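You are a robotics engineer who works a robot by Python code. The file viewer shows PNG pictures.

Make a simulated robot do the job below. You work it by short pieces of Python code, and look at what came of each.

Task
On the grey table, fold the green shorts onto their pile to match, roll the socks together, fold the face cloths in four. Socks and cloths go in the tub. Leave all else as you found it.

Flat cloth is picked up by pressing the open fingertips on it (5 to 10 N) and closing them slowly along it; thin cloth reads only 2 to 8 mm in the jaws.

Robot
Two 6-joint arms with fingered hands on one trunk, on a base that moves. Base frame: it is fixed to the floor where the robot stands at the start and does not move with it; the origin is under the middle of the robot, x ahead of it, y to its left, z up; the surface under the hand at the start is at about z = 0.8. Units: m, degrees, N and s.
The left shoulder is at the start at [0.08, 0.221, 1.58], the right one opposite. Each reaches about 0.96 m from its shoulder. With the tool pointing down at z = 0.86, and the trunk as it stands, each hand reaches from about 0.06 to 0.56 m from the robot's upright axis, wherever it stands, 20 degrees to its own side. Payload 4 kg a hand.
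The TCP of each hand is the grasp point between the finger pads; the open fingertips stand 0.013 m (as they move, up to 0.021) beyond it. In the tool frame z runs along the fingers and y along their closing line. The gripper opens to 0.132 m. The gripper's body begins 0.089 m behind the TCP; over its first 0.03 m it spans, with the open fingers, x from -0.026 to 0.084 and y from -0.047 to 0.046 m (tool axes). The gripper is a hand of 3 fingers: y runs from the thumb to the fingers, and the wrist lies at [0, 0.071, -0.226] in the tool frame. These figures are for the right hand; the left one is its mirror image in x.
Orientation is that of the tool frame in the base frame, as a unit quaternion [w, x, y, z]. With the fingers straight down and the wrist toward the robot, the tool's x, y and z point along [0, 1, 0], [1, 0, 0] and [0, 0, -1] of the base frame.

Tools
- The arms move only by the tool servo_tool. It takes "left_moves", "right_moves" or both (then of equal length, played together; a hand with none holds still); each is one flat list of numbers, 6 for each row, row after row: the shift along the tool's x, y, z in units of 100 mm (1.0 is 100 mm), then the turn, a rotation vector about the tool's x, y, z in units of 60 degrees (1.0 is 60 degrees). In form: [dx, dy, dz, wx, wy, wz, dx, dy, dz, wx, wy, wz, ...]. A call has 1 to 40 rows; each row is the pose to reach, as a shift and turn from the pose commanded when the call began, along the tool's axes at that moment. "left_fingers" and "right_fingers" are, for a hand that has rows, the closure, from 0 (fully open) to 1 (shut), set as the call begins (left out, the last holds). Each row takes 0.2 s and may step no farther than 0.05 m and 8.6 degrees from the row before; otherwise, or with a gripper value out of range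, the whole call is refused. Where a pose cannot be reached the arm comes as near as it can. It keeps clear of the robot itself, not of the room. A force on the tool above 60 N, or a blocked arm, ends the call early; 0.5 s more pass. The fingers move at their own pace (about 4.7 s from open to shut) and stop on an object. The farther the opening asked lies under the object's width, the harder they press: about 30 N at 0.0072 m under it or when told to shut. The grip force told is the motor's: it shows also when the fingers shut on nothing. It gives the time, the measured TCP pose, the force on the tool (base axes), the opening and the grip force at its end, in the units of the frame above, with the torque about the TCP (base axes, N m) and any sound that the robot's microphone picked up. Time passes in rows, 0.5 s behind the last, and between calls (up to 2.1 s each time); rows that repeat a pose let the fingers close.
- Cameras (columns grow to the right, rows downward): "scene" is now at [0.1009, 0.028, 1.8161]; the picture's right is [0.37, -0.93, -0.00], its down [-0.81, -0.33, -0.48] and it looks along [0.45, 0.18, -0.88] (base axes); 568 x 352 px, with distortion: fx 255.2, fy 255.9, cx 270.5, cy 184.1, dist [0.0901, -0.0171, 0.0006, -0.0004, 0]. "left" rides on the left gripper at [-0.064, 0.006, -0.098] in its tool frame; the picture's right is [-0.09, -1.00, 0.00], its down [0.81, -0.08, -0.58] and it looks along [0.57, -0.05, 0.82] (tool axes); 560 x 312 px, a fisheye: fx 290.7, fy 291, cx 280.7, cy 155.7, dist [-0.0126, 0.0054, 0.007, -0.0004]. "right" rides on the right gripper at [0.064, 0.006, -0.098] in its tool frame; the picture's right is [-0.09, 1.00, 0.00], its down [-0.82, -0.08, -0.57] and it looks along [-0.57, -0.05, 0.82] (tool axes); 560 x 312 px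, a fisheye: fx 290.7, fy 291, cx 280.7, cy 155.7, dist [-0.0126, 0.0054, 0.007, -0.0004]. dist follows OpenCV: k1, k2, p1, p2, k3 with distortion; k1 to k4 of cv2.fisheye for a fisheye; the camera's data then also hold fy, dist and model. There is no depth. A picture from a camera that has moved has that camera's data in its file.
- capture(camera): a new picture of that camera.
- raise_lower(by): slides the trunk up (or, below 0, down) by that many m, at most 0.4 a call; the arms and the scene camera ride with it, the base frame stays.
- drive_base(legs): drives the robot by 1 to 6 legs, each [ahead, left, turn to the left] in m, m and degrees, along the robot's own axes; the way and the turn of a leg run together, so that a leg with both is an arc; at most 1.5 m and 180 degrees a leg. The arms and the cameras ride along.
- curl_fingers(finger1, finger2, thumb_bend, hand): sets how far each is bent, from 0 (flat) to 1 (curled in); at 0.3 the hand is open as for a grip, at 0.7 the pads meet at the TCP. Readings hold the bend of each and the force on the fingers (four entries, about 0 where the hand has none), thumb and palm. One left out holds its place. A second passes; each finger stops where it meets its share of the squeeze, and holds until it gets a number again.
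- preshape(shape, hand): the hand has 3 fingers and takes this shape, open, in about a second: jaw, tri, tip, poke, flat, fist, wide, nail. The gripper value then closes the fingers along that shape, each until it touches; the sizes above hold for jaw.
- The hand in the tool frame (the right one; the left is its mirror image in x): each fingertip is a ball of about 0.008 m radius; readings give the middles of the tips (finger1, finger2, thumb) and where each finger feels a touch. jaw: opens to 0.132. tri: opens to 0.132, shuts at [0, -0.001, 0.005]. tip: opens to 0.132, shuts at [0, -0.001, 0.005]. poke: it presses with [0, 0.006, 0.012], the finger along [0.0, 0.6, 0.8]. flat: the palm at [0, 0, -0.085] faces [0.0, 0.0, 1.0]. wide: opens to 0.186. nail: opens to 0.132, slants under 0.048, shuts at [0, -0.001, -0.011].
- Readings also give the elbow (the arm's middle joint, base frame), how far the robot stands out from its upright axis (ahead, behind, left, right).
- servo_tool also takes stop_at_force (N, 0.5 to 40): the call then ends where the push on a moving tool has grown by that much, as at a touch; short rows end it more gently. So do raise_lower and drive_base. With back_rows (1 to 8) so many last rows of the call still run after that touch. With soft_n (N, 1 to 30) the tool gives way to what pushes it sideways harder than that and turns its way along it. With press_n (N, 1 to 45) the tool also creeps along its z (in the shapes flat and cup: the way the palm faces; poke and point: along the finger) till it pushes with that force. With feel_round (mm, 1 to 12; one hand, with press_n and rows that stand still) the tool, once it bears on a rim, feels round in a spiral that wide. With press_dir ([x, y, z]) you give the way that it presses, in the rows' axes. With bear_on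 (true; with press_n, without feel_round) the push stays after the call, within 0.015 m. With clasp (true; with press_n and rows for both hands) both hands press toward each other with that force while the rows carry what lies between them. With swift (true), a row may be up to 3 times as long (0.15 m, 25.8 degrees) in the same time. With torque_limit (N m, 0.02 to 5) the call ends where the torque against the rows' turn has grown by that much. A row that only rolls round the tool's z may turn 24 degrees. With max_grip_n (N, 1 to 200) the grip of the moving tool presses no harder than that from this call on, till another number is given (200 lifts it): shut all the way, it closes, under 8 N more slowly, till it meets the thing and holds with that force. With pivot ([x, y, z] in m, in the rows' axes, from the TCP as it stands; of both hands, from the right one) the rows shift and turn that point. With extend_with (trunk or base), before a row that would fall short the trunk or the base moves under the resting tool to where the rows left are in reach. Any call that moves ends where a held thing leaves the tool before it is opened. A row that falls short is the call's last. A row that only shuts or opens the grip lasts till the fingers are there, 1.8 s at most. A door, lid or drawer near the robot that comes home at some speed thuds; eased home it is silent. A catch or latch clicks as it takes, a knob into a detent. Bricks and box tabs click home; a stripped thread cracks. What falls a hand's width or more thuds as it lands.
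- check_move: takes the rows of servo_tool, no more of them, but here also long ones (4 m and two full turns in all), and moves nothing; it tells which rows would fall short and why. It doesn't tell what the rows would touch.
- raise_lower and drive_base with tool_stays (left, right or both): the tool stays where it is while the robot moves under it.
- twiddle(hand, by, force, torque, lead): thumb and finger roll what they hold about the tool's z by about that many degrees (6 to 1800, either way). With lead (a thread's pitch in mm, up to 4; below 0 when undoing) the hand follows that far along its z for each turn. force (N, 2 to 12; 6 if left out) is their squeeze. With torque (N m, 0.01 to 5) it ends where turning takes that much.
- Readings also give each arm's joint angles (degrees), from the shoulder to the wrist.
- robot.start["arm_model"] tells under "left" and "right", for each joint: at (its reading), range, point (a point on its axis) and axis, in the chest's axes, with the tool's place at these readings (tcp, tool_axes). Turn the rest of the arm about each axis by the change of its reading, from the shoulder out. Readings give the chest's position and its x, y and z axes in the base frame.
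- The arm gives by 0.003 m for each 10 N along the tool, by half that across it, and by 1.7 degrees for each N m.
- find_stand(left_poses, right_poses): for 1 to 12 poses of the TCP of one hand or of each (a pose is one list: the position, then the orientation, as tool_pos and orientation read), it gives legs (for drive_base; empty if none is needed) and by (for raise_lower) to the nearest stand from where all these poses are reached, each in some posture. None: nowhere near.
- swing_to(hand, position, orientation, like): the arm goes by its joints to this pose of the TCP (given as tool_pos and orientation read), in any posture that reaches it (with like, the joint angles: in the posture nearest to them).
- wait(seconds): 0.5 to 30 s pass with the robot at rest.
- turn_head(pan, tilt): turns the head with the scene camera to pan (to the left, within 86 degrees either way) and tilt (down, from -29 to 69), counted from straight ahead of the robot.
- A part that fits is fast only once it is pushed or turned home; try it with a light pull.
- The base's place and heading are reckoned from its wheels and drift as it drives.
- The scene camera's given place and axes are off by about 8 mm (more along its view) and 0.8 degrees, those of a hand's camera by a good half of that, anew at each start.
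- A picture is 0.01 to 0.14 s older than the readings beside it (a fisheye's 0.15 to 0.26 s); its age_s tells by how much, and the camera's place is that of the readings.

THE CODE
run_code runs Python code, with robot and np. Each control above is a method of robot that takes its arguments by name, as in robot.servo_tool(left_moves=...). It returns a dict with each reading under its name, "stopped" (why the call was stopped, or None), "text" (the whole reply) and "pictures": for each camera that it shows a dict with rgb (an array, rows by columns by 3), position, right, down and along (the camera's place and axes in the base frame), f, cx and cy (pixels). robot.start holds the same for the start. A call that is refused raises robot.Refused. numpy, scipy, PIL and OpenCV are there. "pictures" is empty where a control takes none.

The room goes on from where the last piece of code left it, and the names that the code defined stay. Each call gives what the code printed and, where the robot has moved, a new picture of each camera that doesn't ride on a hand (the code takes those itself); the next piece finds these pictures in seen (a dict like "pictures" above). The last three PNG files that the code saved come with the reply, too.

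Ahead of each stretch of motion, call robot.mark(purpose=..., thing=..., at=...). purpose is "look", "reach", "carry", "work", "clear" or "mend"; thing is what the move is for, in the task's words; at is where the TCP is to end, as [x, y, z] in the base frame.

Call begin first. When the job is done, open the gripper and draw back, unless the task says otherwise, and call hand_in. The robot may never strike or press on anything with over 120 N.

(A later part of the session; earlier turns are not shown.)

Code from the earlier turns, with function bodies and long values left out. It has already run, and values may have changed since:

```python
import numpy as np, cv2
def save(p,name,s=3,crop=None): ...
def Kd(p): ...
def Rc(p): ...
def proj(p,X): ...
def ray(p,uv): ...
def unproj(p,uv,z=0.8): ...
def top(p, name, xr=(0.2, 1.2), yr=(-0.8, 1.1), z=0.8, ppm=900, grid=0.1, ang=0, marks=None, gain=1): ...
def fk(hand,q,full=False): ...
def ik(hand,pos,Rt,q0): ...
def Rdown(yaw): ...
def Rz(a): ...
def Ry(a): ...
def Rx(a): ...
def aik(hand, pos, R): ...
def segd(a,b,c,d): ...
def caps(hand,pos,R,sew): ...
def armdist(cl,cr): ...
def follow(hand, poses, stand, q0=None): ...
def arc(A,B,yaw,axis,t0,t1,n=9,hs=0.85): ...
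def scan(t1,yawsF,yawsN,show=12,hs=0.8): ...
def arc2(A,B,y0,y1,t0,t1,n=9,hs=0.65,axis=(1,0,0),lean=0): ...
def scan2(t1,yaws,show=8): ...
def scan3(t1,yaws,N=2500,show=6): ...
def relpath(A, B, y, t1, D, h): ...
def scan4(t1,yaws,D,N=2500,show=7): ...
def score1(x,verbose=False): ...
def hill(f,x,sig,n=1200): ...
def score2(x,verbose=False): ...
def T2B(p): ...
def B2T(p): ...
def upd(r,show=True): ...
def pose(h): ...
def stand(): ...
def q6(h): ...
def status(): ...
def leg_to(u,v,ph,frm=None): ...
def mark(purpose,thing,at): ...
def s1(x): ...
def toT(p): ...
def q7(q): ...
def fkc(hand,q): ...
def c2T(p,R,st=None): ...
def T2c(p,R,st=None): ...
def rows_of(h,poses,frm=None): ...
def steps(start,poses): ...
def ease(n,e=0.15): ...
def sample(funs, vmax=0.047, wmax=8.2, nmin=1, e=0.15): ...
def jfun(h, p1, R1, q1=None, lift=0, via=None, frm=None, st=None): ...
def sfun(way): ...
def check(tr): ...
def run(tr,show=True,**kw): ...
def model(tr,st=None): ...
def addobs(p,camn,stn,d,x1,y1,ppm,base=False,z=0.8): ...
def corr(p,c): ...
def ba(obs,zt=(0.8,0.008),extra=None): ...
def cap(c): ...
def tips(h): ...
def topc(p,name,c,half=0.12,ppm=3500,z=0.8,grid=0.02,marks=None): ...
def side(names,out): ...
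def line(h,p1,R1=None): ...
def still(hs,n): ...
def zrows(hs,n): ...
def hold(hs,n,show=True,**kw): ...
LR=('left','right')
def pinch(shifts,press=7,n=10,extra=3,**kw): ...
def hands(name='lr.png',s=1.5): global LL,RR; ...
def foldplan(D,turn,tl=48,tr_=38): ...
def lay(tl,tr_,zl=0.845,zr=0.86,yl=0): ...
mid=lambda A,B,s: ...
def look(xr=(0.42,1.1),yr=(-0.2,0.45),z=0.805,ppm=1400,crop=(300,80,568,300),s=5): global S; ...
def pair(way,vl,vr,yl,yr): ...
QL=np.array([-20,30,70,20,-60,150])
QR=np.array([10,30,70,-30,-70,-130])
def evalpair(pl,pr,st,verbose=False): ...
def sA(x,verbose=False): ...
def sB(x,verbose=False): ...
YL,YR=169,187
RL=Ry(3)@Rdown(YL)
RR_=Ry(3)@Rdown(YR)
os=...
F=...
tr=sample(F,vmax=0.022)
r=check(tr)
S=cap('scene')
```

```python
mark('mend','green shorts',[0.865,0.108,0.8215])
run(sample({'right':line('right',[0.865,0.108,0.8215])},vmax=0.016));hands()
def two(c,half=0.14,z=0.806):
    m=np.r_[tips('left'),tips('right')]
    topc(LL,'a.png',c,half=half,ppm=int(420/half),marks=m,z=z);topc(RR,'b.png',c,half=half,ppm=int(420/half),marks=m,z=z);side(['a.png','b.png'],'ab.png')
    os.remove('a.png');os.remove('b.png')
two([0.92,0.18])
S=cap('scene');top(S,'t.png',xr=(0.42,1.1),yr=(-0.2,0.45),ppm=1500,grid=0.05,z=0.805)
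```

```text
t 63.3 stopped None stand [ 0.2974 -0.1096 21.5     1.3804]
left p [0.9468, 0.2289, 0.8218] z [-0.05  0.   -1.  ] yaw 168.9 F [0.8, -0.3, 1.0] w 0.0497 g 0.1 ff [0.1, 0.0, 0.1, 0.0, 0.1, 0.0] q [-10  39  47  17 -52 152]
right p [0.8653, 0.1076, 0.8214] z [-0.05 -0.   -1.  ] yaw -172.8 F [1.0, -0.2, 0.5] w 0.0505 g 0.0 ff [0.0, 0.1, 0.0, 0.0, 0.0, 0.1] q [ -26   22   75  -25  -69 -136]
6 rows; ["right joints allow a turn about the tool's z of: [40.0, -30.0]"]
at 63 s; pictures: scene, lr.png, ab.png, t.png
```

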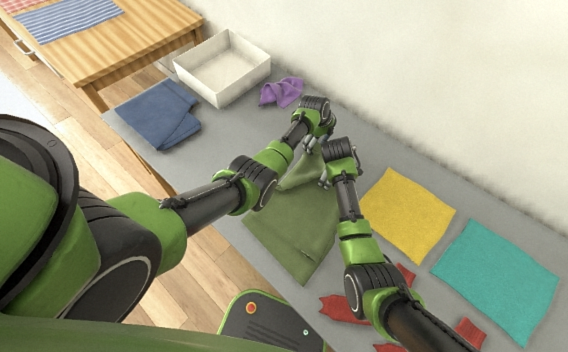

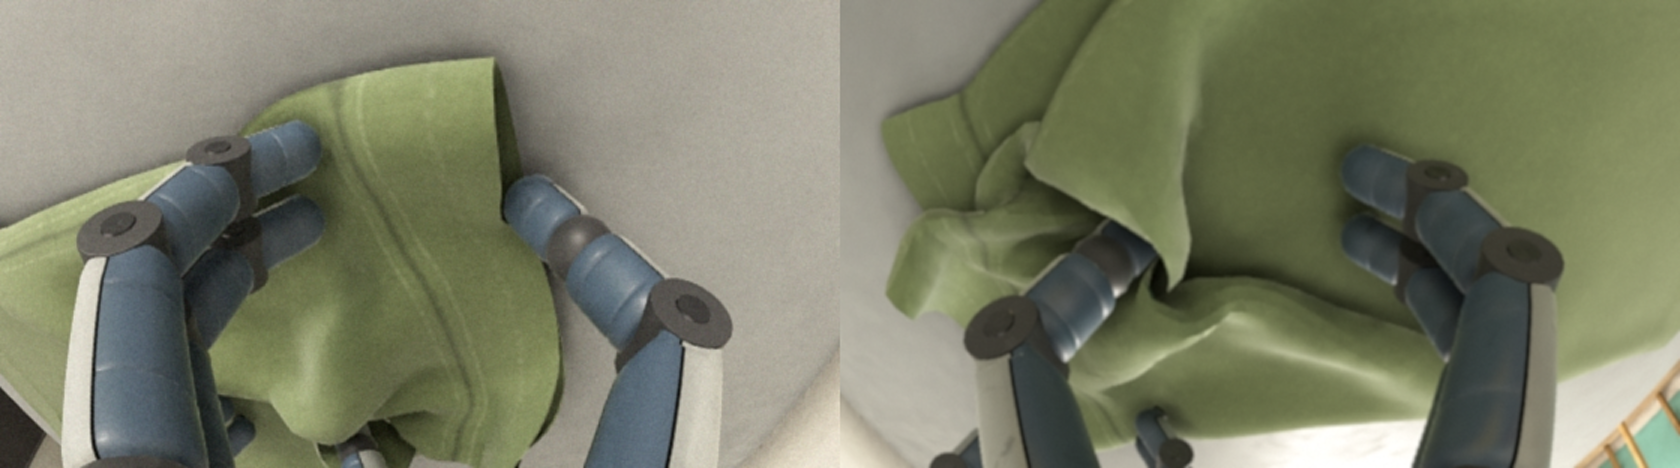

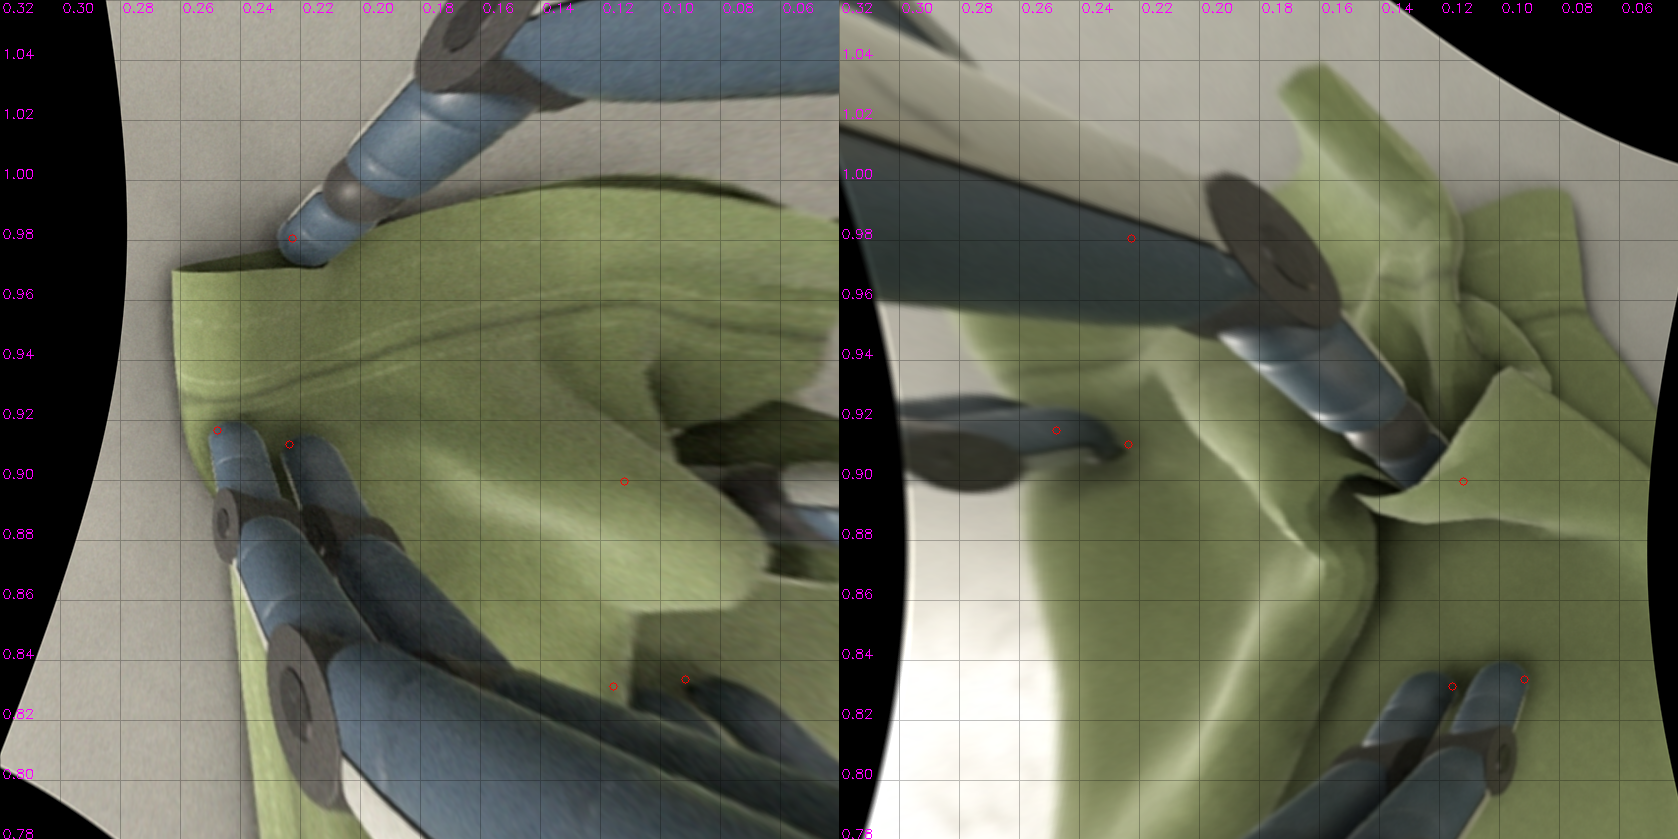

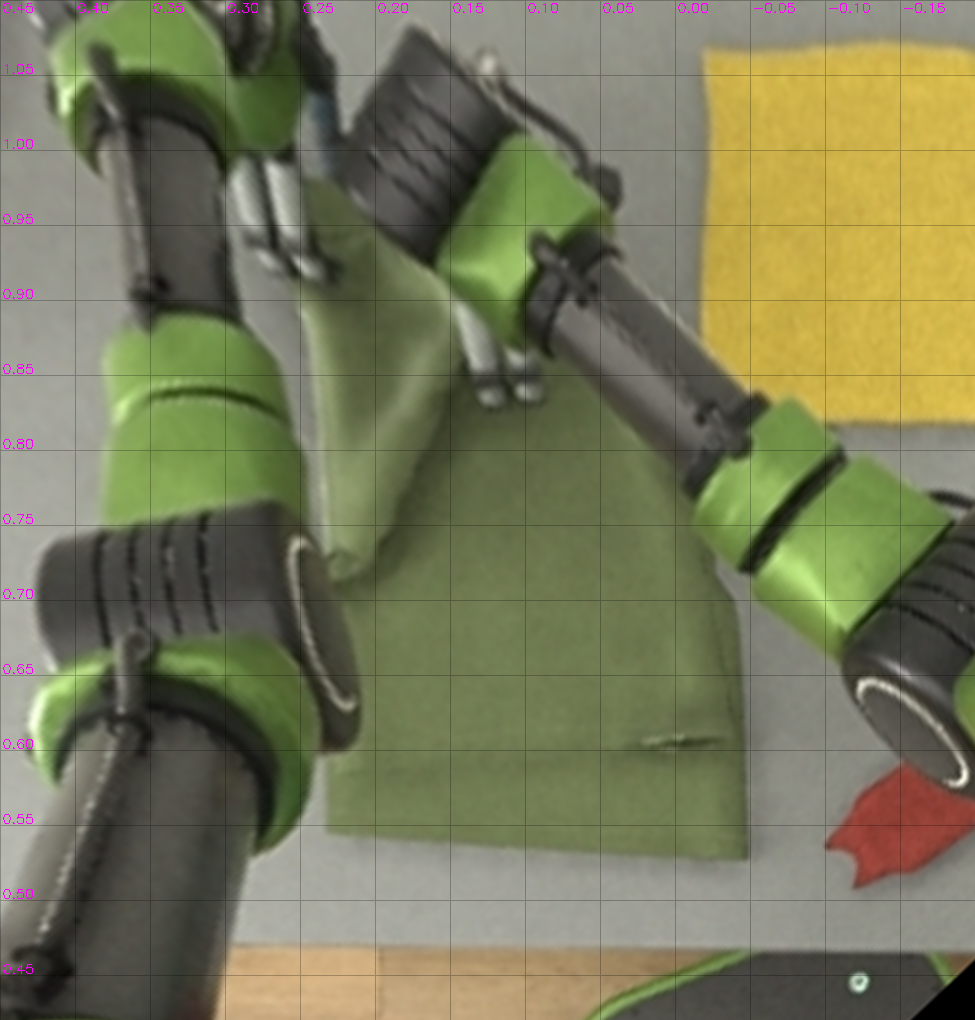

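```python
mark('mend','green shorts',[0.95,0.075,0.90])
F={'right':sfun([pose('right'),([0.885,0.105,0.85],RR_),([0.92,0.085,0.885],RR_),([0.95,0.07,0.90],RR_)])}
run(sample(F,vmax=0.025));hands()
two([0.94,0.14])
S=cap('scene');top(S,'t.png',xr=(0.42,1.1),yr=(-0.2,0.45),ppm=1500,grid=0.05,z=0.805)
```

```text
t 65.2 stopped None stand [ 0.2974 -0.1096 21.5     1.3804]
left p [0.9468, 0.2288, 0.8218] z [-0.05  0.   -1.  ] yaw 168.9 F [0.8, -0.2, 0.8] w 0.0497 g 0.2 ff [0.1, 0.1, 0.0, 0.0, 0.0, 0.1] q [-10  39  47  17 -52 152]
right p [0.9504, 0.0701, 0.8997] z [-0.05 -0.   -1.  ] yaw -172.8 F [0.3, 0.3, 0.4] w 0.0507 g 0.0 ff [0.0, 0.0, 0.0, 0.0, 0.0, 0.1] q [ -17   30   77  -19  -74 -149]
6 rows; ["right joints allow a turn about the tool's z of: [110.0, -20.0]"]
at 65 s; pictures: scene, lr.png, ab.png, t.png
```

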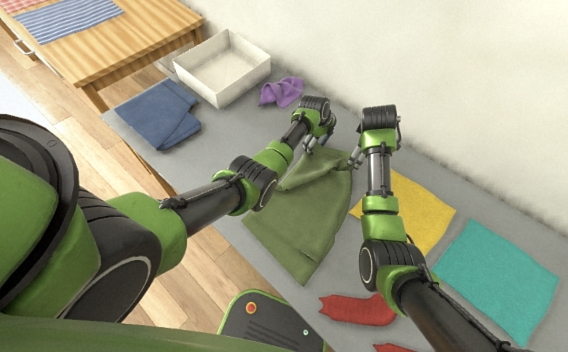

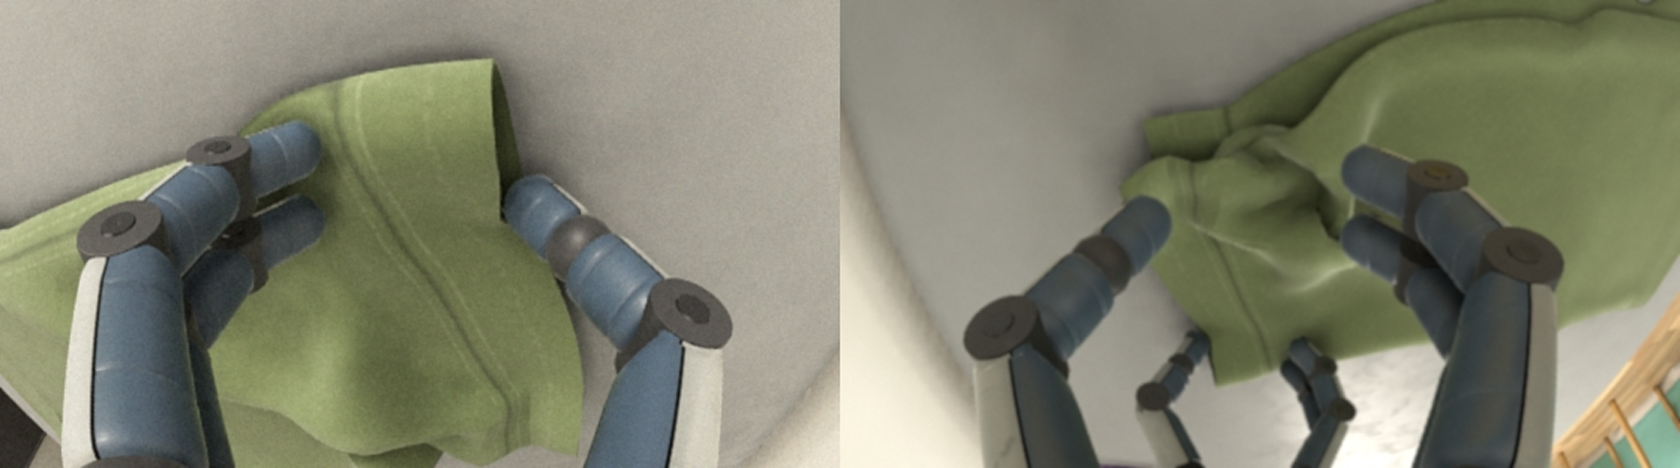

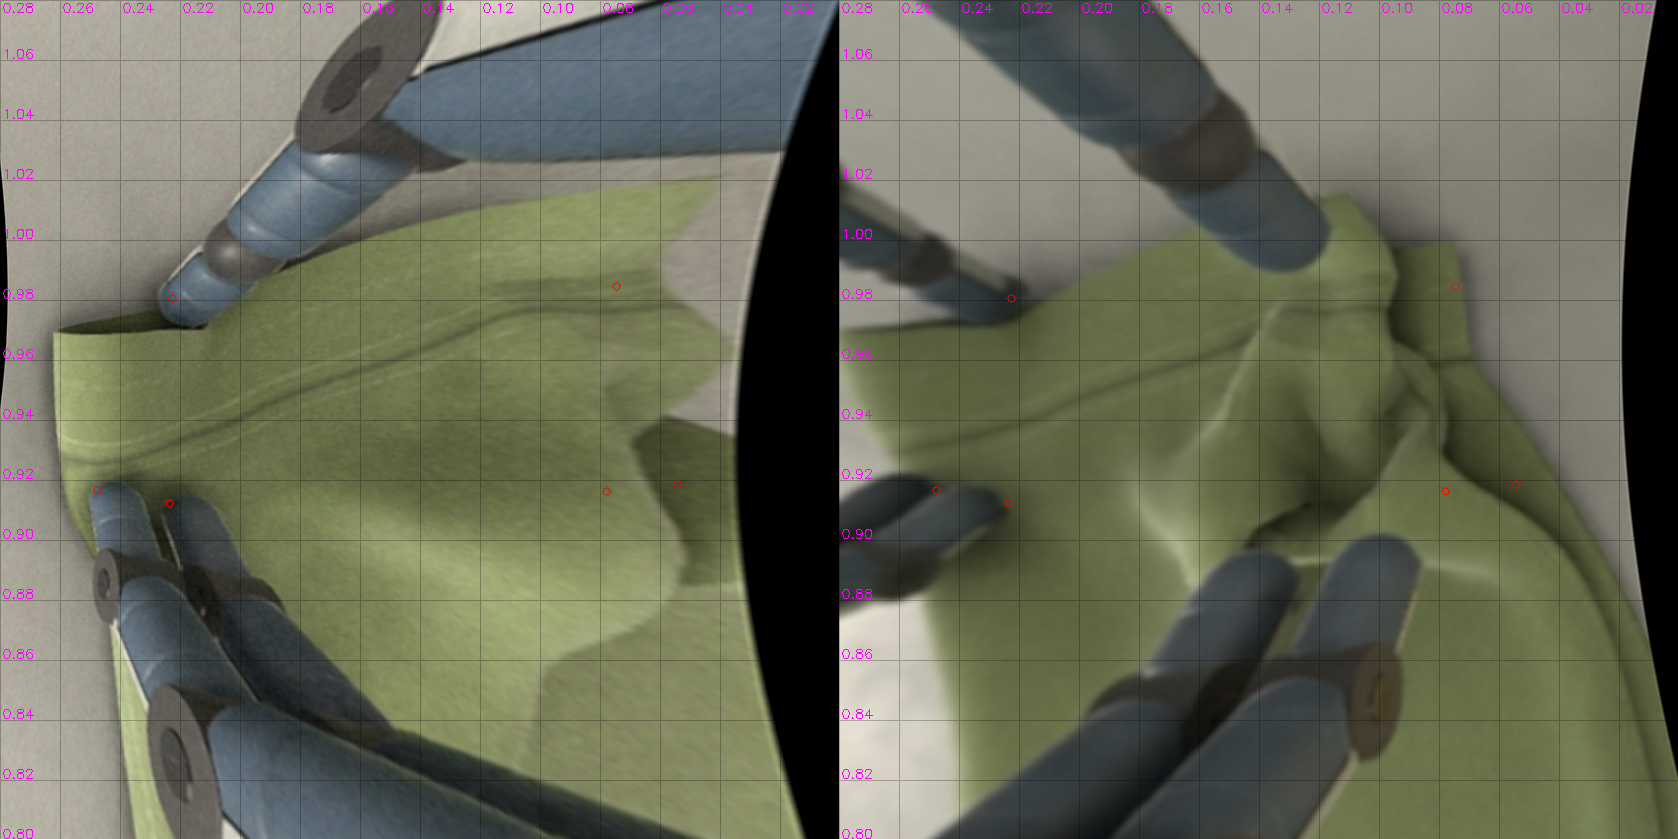

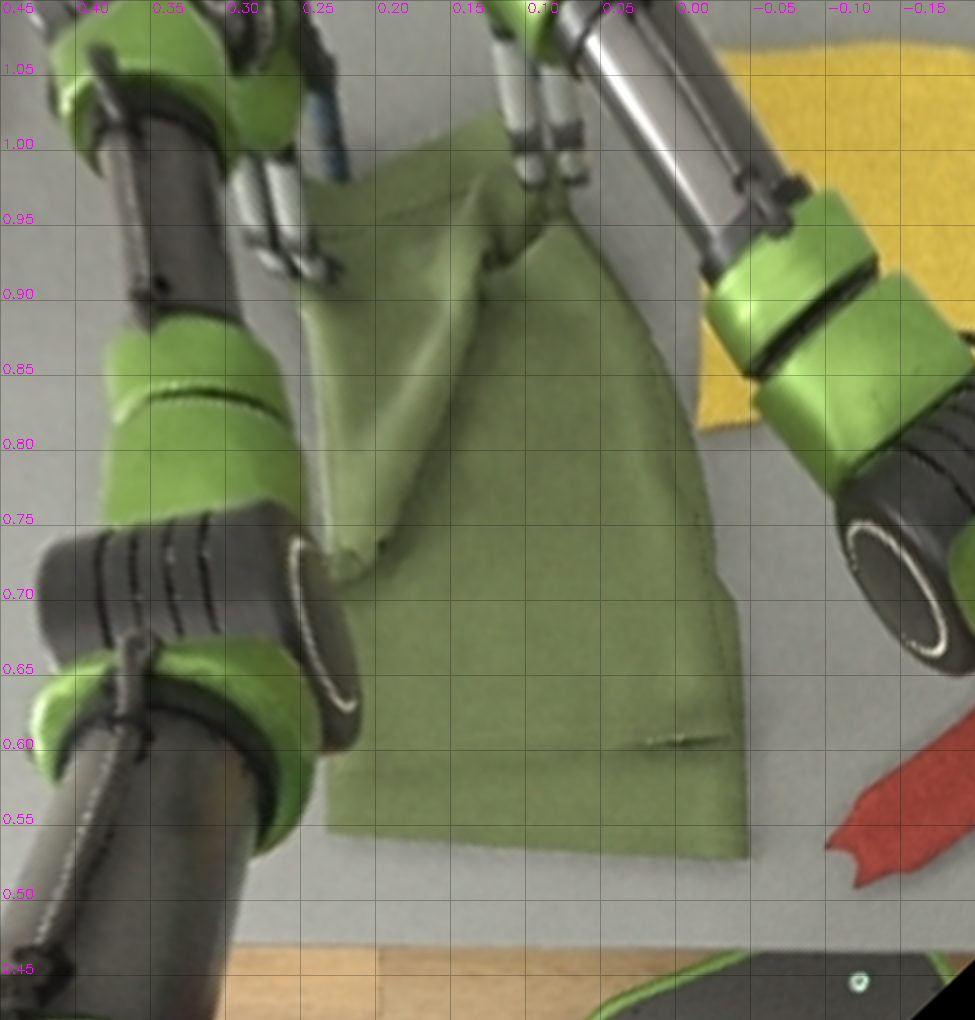

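```python
RR2=Rz(5)@Ry(4)@Rdown(YR)
F={'right':sfun([pose('right'),([0.985,0.095,0.875],RR2),([0.993,0.103,0.85],RR2),([0.991,0.103,0.822],RR2)])}
tr=sample(F,vmax=0.022);model(tr);r=check(tr)
if 'every row' in r['text']:
    mark('reach','green shorts',[0.991,0.103,0.816])
    run(tr,right_fingers=0.68,show=False);hold(LR,6,press_n=7);hands();two([0.96,0.16],0.12)
    print(tips('left'),tips('right'))
```

```text
right 6 margin 18.0 (array([ -17.,   33.,   40.,  -19.,  -70., -151.]), array([ -16.,   43.,   69.,  -16.,  -51., -146.])) zmin 0.822
check: every row is in reach
right fingertips at the last pose, as now bent (base frame): [[0.925, 0.275, 0.819], [0.915, 0.297, 0.819], [0.981, 0.313, 0.816]]
6 rows; ["right joints allow a turn about the tool's z of: [30.0, -10.0]"]
t 68.5 stopped None stand [ 0.2974 -0.1096 21.5     1.3805]
left p [0.9466, 0.2295, 0.8161] z [-0.05  0.   -1.  ] yaw 168.9 F [1.2, -0.4, 5.6] w 0.0498 g 0.0 ff [0.0, 0.0, 0.0, 0.0, 0.0, 0.1] q [-10  40  45  17 -51 151]
right p [0.9912, 0.1037, 0.8175] z [-0.07 -0.   -1.  ] yaw -167.9 F [-0.7, -0.1, 5.6] w 0.0417 g 0.0 ff [0.0, 0.0, 0.0, 0.1, 0.1, 0.0] q [ -16   41   43  -18  -52 -147]
[[0.9163 0.248  0.813 ]
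 [0.9118 0.2241 0.8126]
 [0.9801 0.2231 0.8104]] [[0.9648 0.0856 0.8135]
 [0.9588 0.109  0.8153]
 [1.0199 0.1096 0.8112]]
at 69 s; pictures: scene, lr.png, ab.png
```

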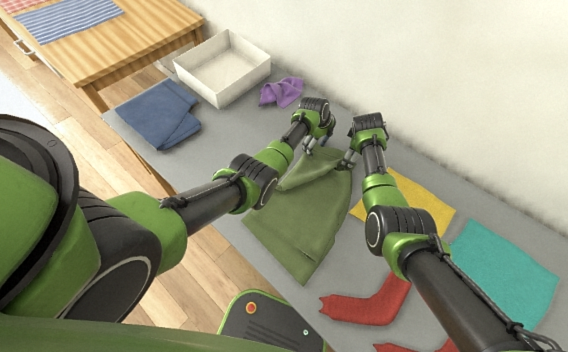

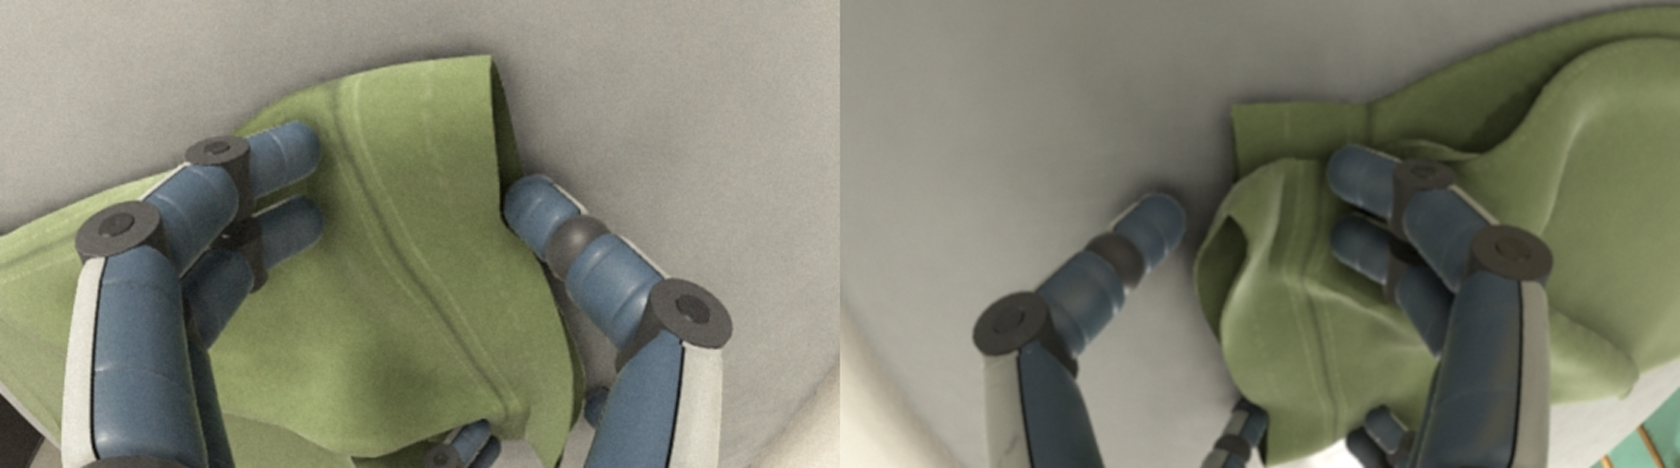

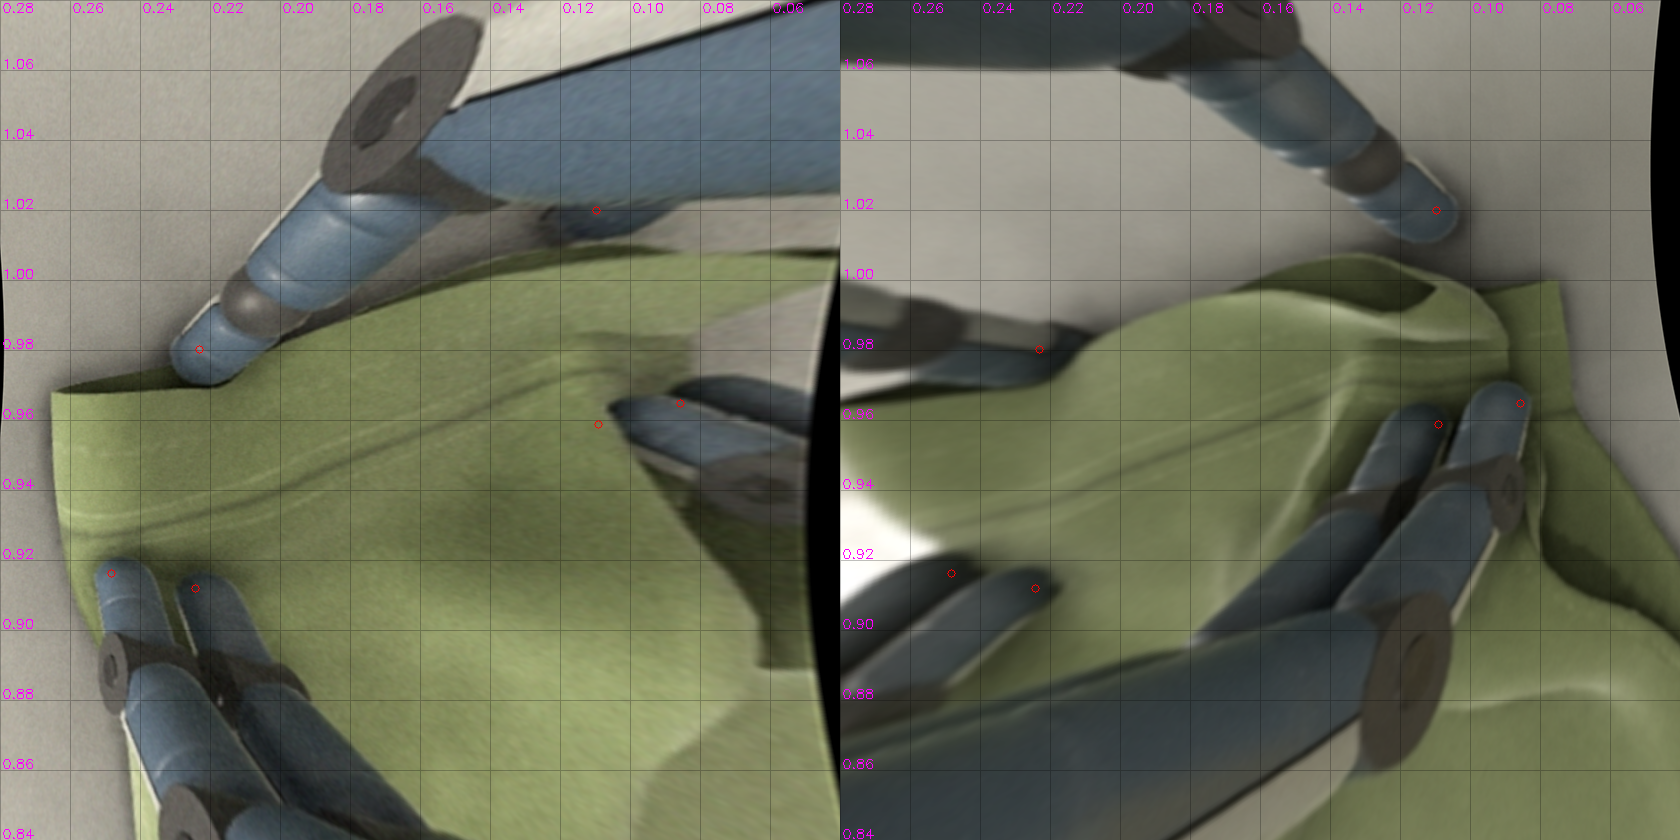

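```python
def pinch2(spec,press=7,n=8,extra=3,**kw):
    a={}
    for h,(s,rot) in spec.items():
        o=[]
        for i in range(n+extra): o+=[0,s*min(1,(i+1)/n)/0.1,0,rot*min(1,(i+1)/3)/60,0,0]
        a[h+'_moves']=o;a[h+'_fingers']=1.0
    r=robot.servo_tool(**a,press_n=press,**kw);upd(r);return r
mark('work','green shorts',[0.972,0.10,0.817])
r=pinch2({'left':(0.021,-2),'right':(0.017,-5)})
hands();print(tips('left'),tips('right'))
```

```text
t 71.3 stopped None stand [ 0.2974 -0.1096 21.5     1.3804]
left p [0.9261, 0.2326, 0.8161] z [-0.09  0.01 -1.  ] yaw 168.9 F [-0.4, -1.2, 6.0] w 0.0125 g 30.8 ff [0.0, 0.0, 0.0, 0.0, 0.0, 0.1] q [-10  37  50  16 -56 152]
right p [0.9744, 0.1012, 0.817] z [-0.16 -0.02 -0.99] yaw -167.9 F [0.2, 1.1, 4.1] w 0.0022 g 30.1 ff [0.0, 0.1, 0.1, 0.0, 0.0, 0.1] q [ -16   42   42  -15  -56 -149]
[[0.923  0.2456 0.8136]
 [0.9166 0.2227 0.8117]
 [0.9412 0.2298 0.8124]] [[0.974  0.0883 0.8138]
 [0.9649 0.1116 0.8145]
 [0.982  0.1027 0.8134]]
at 72 s; pictures: scene, lr.png
```

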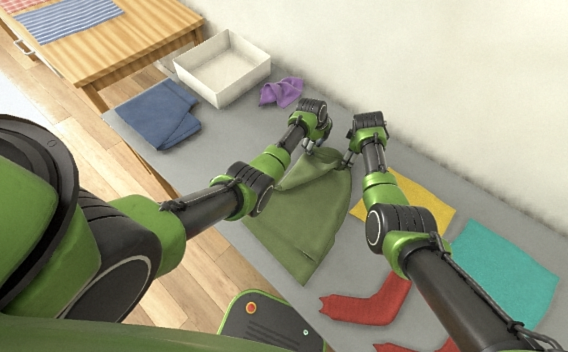

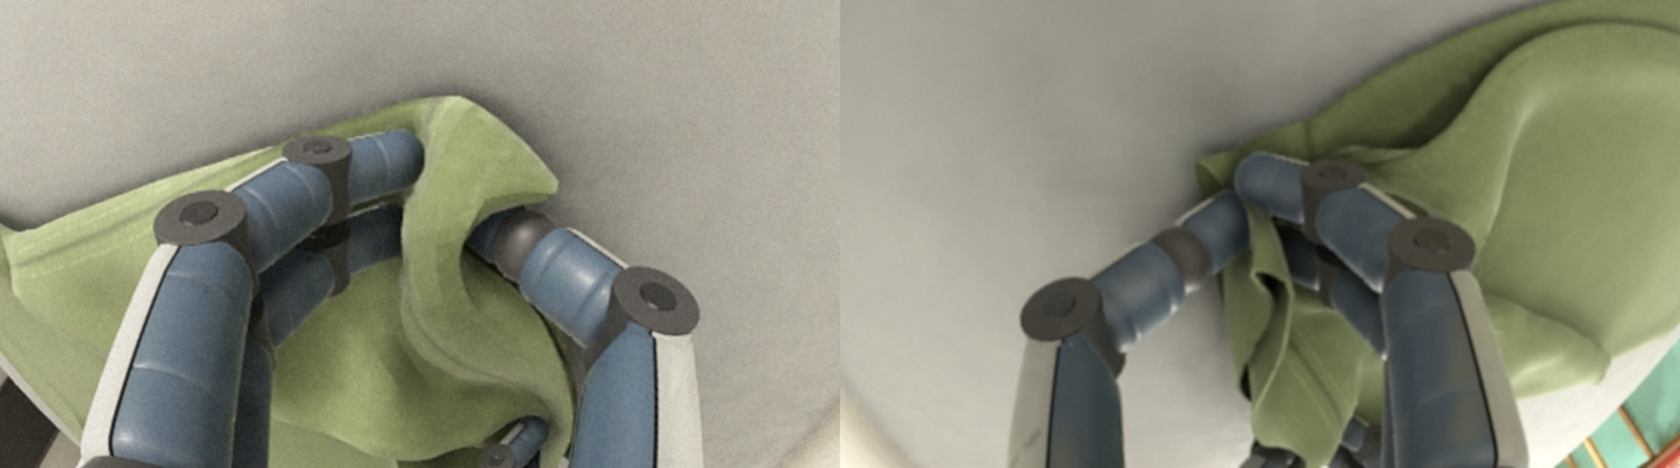

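```python
save(RR,'r.png',6,(180,60,400,260));two([0.96,0.14],0.1,z=0.803)
```

```text
at 72 s; pictures: r.png, ab.png
```

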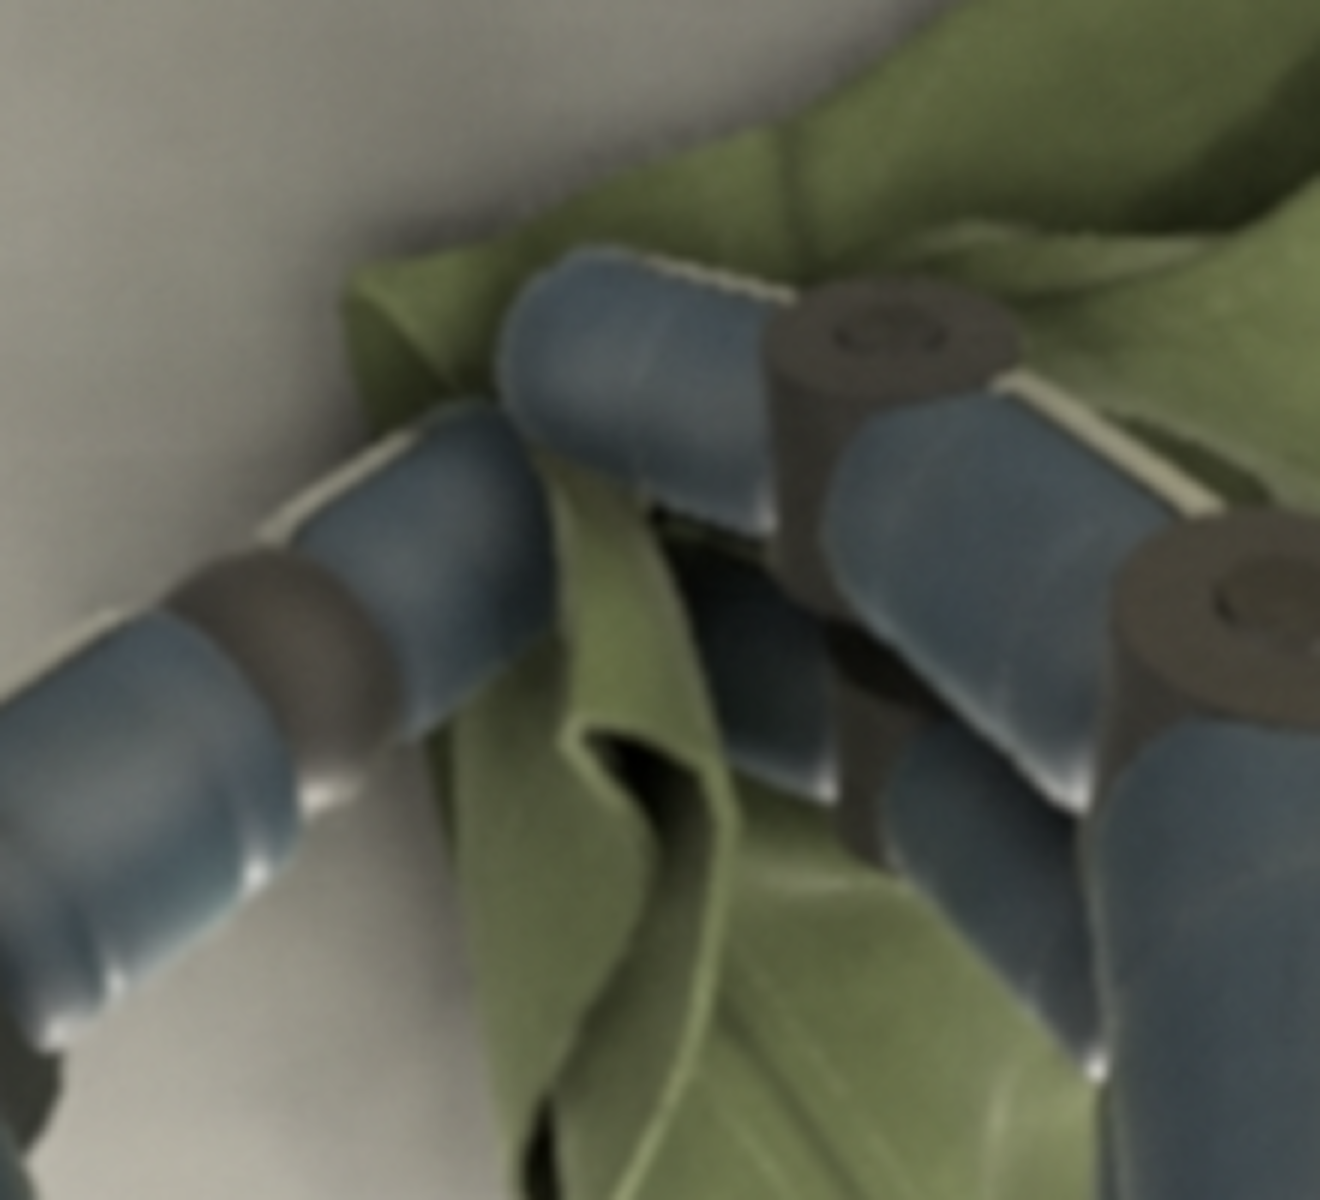

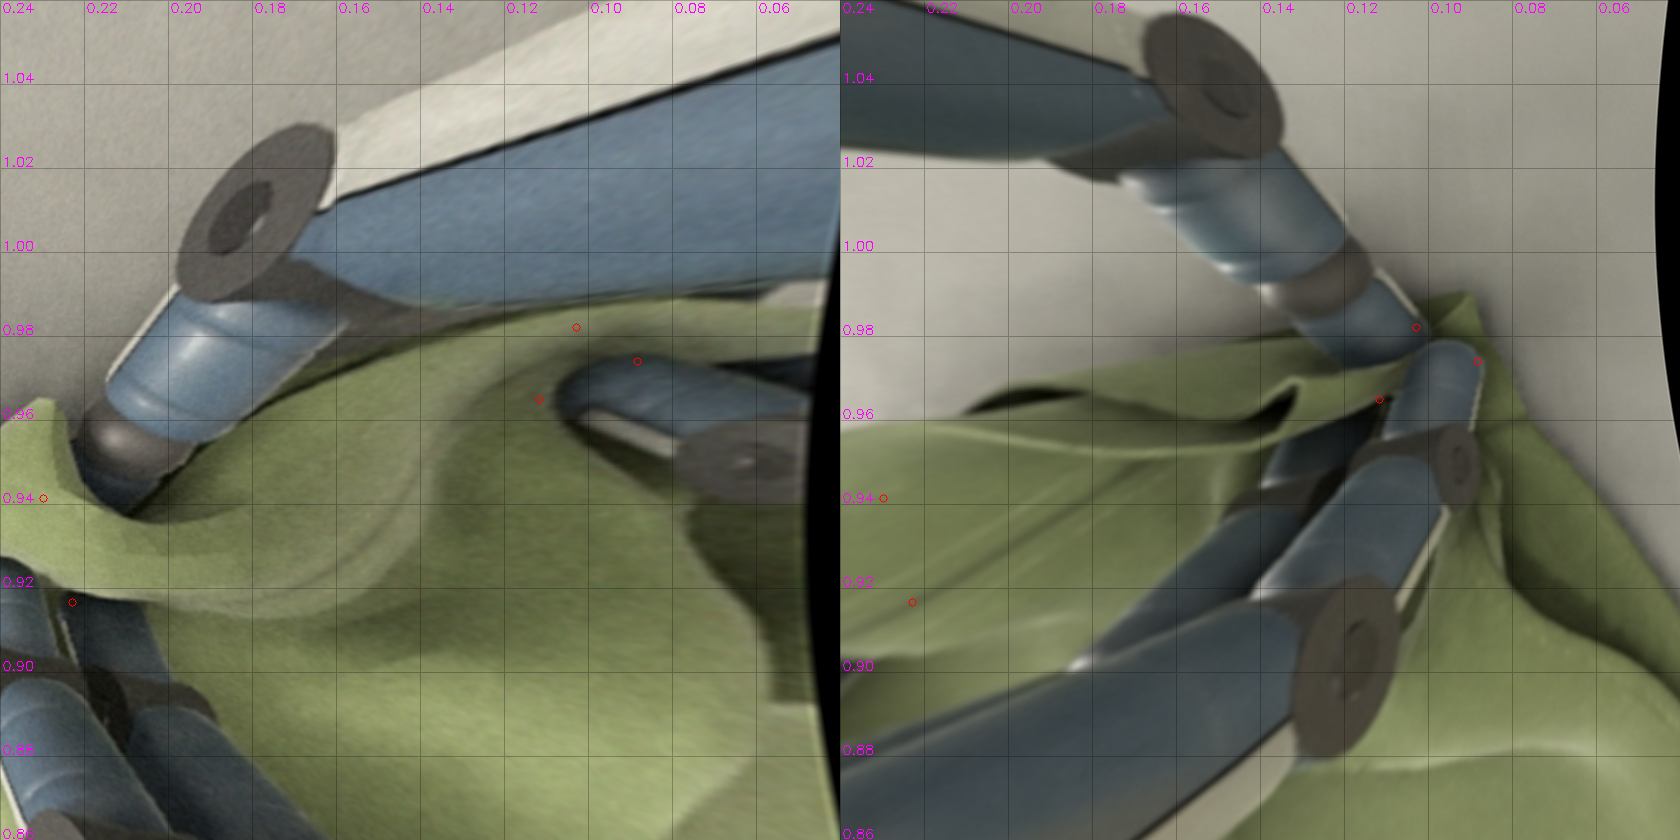

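```python
pl,Rl=pose('left');pr,Rr=pose('right')
F={'left':sfun([(pl,Rl),(pl+[0.002,0.002,0.035],Rl),(pl+[0.005,0.004,0.07],Rl)]),'right':sfun([(pr,Rr),(pr+[-0.005,-0.003,0.035],Rr),(pr+[-0.015,-0.006,0.07],Ry(-4)@Rr)])}
mark('carry','green shorts',pr+[-0.015,-0.006,0.07])
run(sample(F,vmax=0.02));hands()
S=cap('scene');save(S,'s.png',7,(220,100,420,280))
```

```text
t 72.9 stopped None stand [ 0.2974 -0.1096 21.5     1.3804]
left p [0.9303, 0.2368, 0.883] z [-0.09  0.01 -1.  ] yaw 168.9 F [1.2, -1.8, -0.7] w 0.0119 g 29.6 ff [0.0, 0.0, 0.0, 0.0, 0.0, 0.0] q [-10  37  62  14 -66 155]
right p [0.9583, 0.0944, 0.8853] z [-0.09 -0.02 -1.  ] yaw -167.9 F [-0.4, 1.1, -0.1] w 0.0022 g 30.0 ff [0.1, 0.0, 0.1, 0.0, 0.0, 0.1] q [ -18   34   67  -16  -70 -152]
4 rows; ["left joints allow a turn about the tool's z of: [60.0, -10.0]", "right joints allow a turn about the tool's z of: [70.0, -10.0]"]
at 73 s; pictures: scene, lr.png, s.png
```

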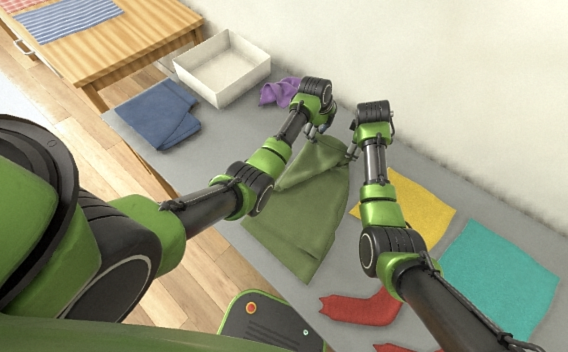

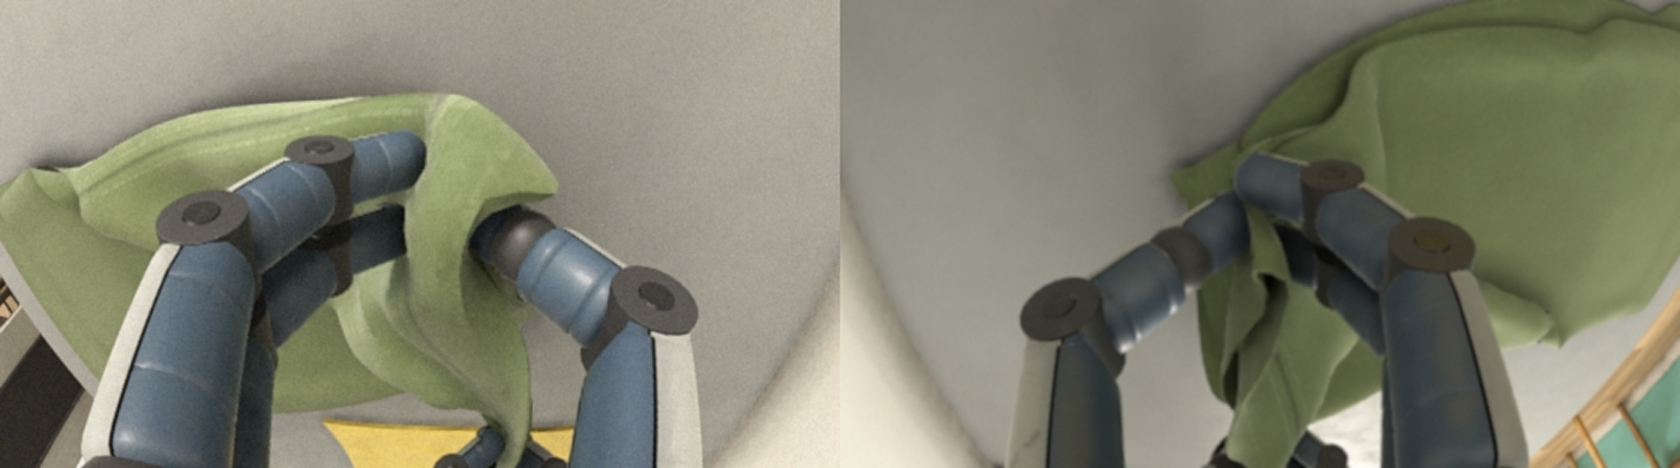

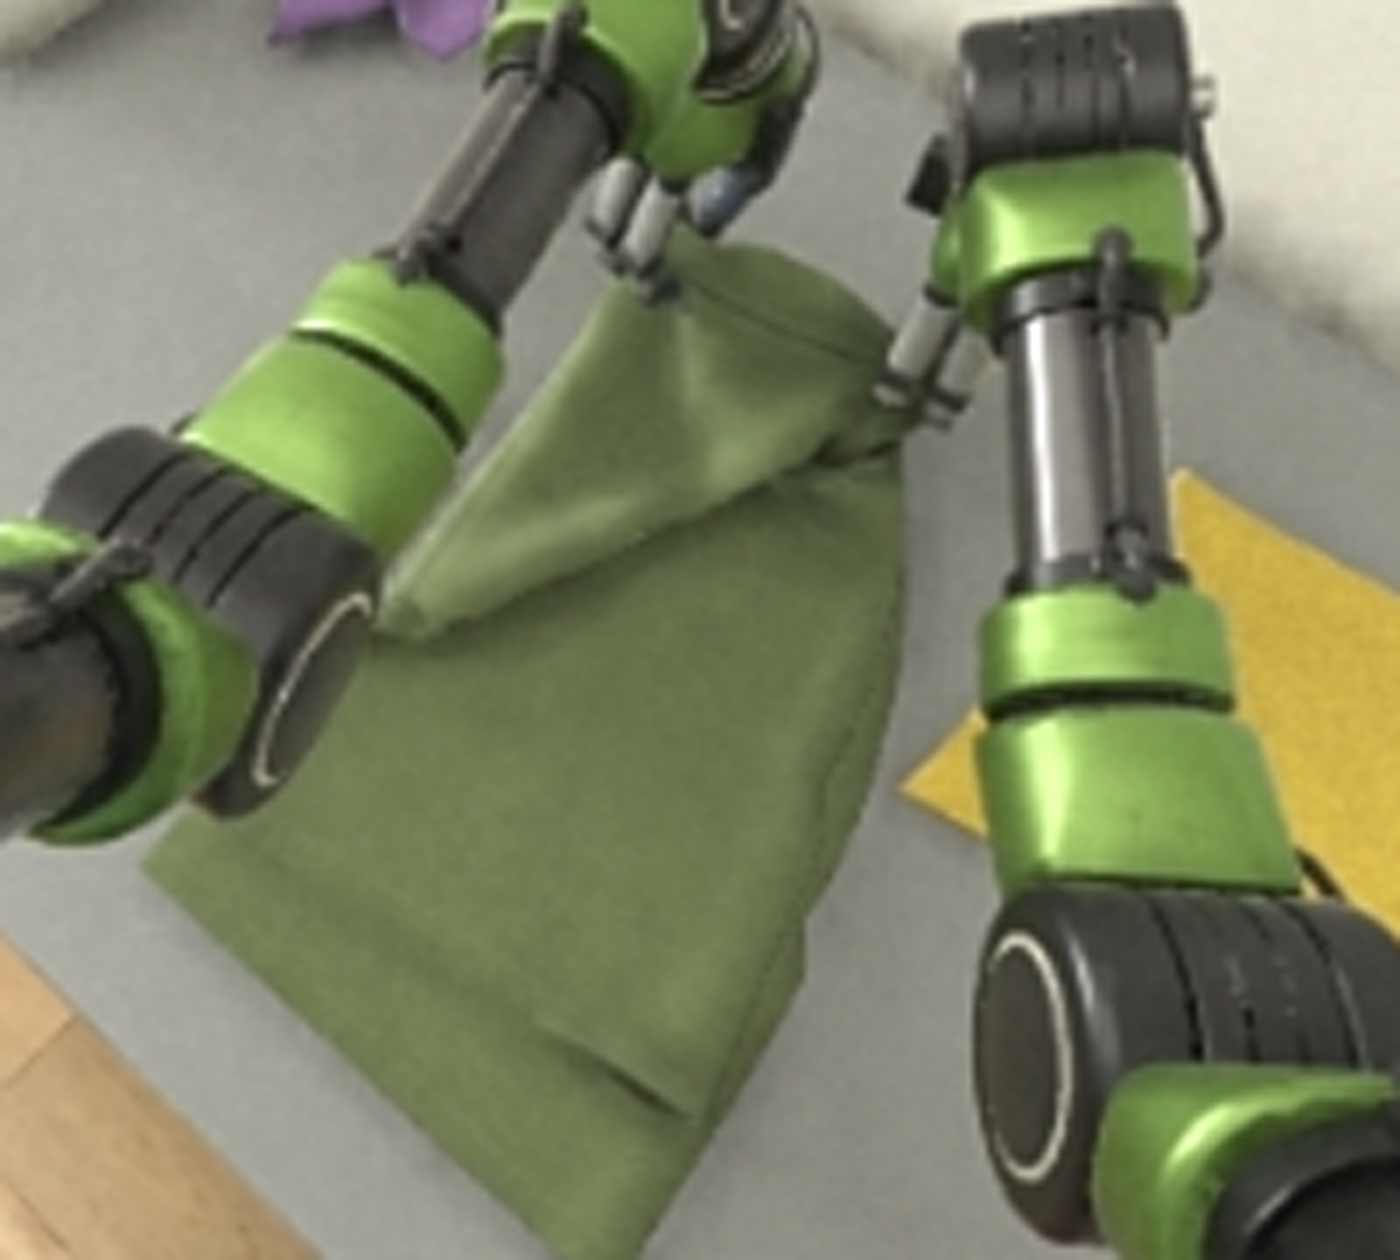

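```python
save(RR,'r.png',5,(170,30,430,300))
for z in(0.803,0.82,0.84): print(z,unproj(RR,[[223,118],[240,195],[245,250],[262,97]],z))
print(RR['position'])
top(S,'t.png',xr=(0.48,1.1),yr=(-0.1,0.35),ppm=1500,grid=0.05,z=0.805)
```

```text
0.803 [[0.9863 0.1252 0.803 ]
 [0.9709 0.1962 0.803 ]
 [0.9635 0.2725 0.803 ]
 [0.9605 0.1074 0.803 ]]
0.82 [[0.9851 0.1164 0.82  ]
 [0.9712 0.1809 0.82  ]
 [0.9645 0.25   0.82  ]
 [0.9617 0.1003 0.82  ]]
0.84 [[0.9838 0.1061 0.84  ]
 [0.9716 0.1628 0.84  ]
 [0.9656 0.2235 0.84  ]
 [0.9632 0.092  0.84  ]]
[0.974  0.0314 0.9851]
at 73 s; pictures: r.png, t.png
```

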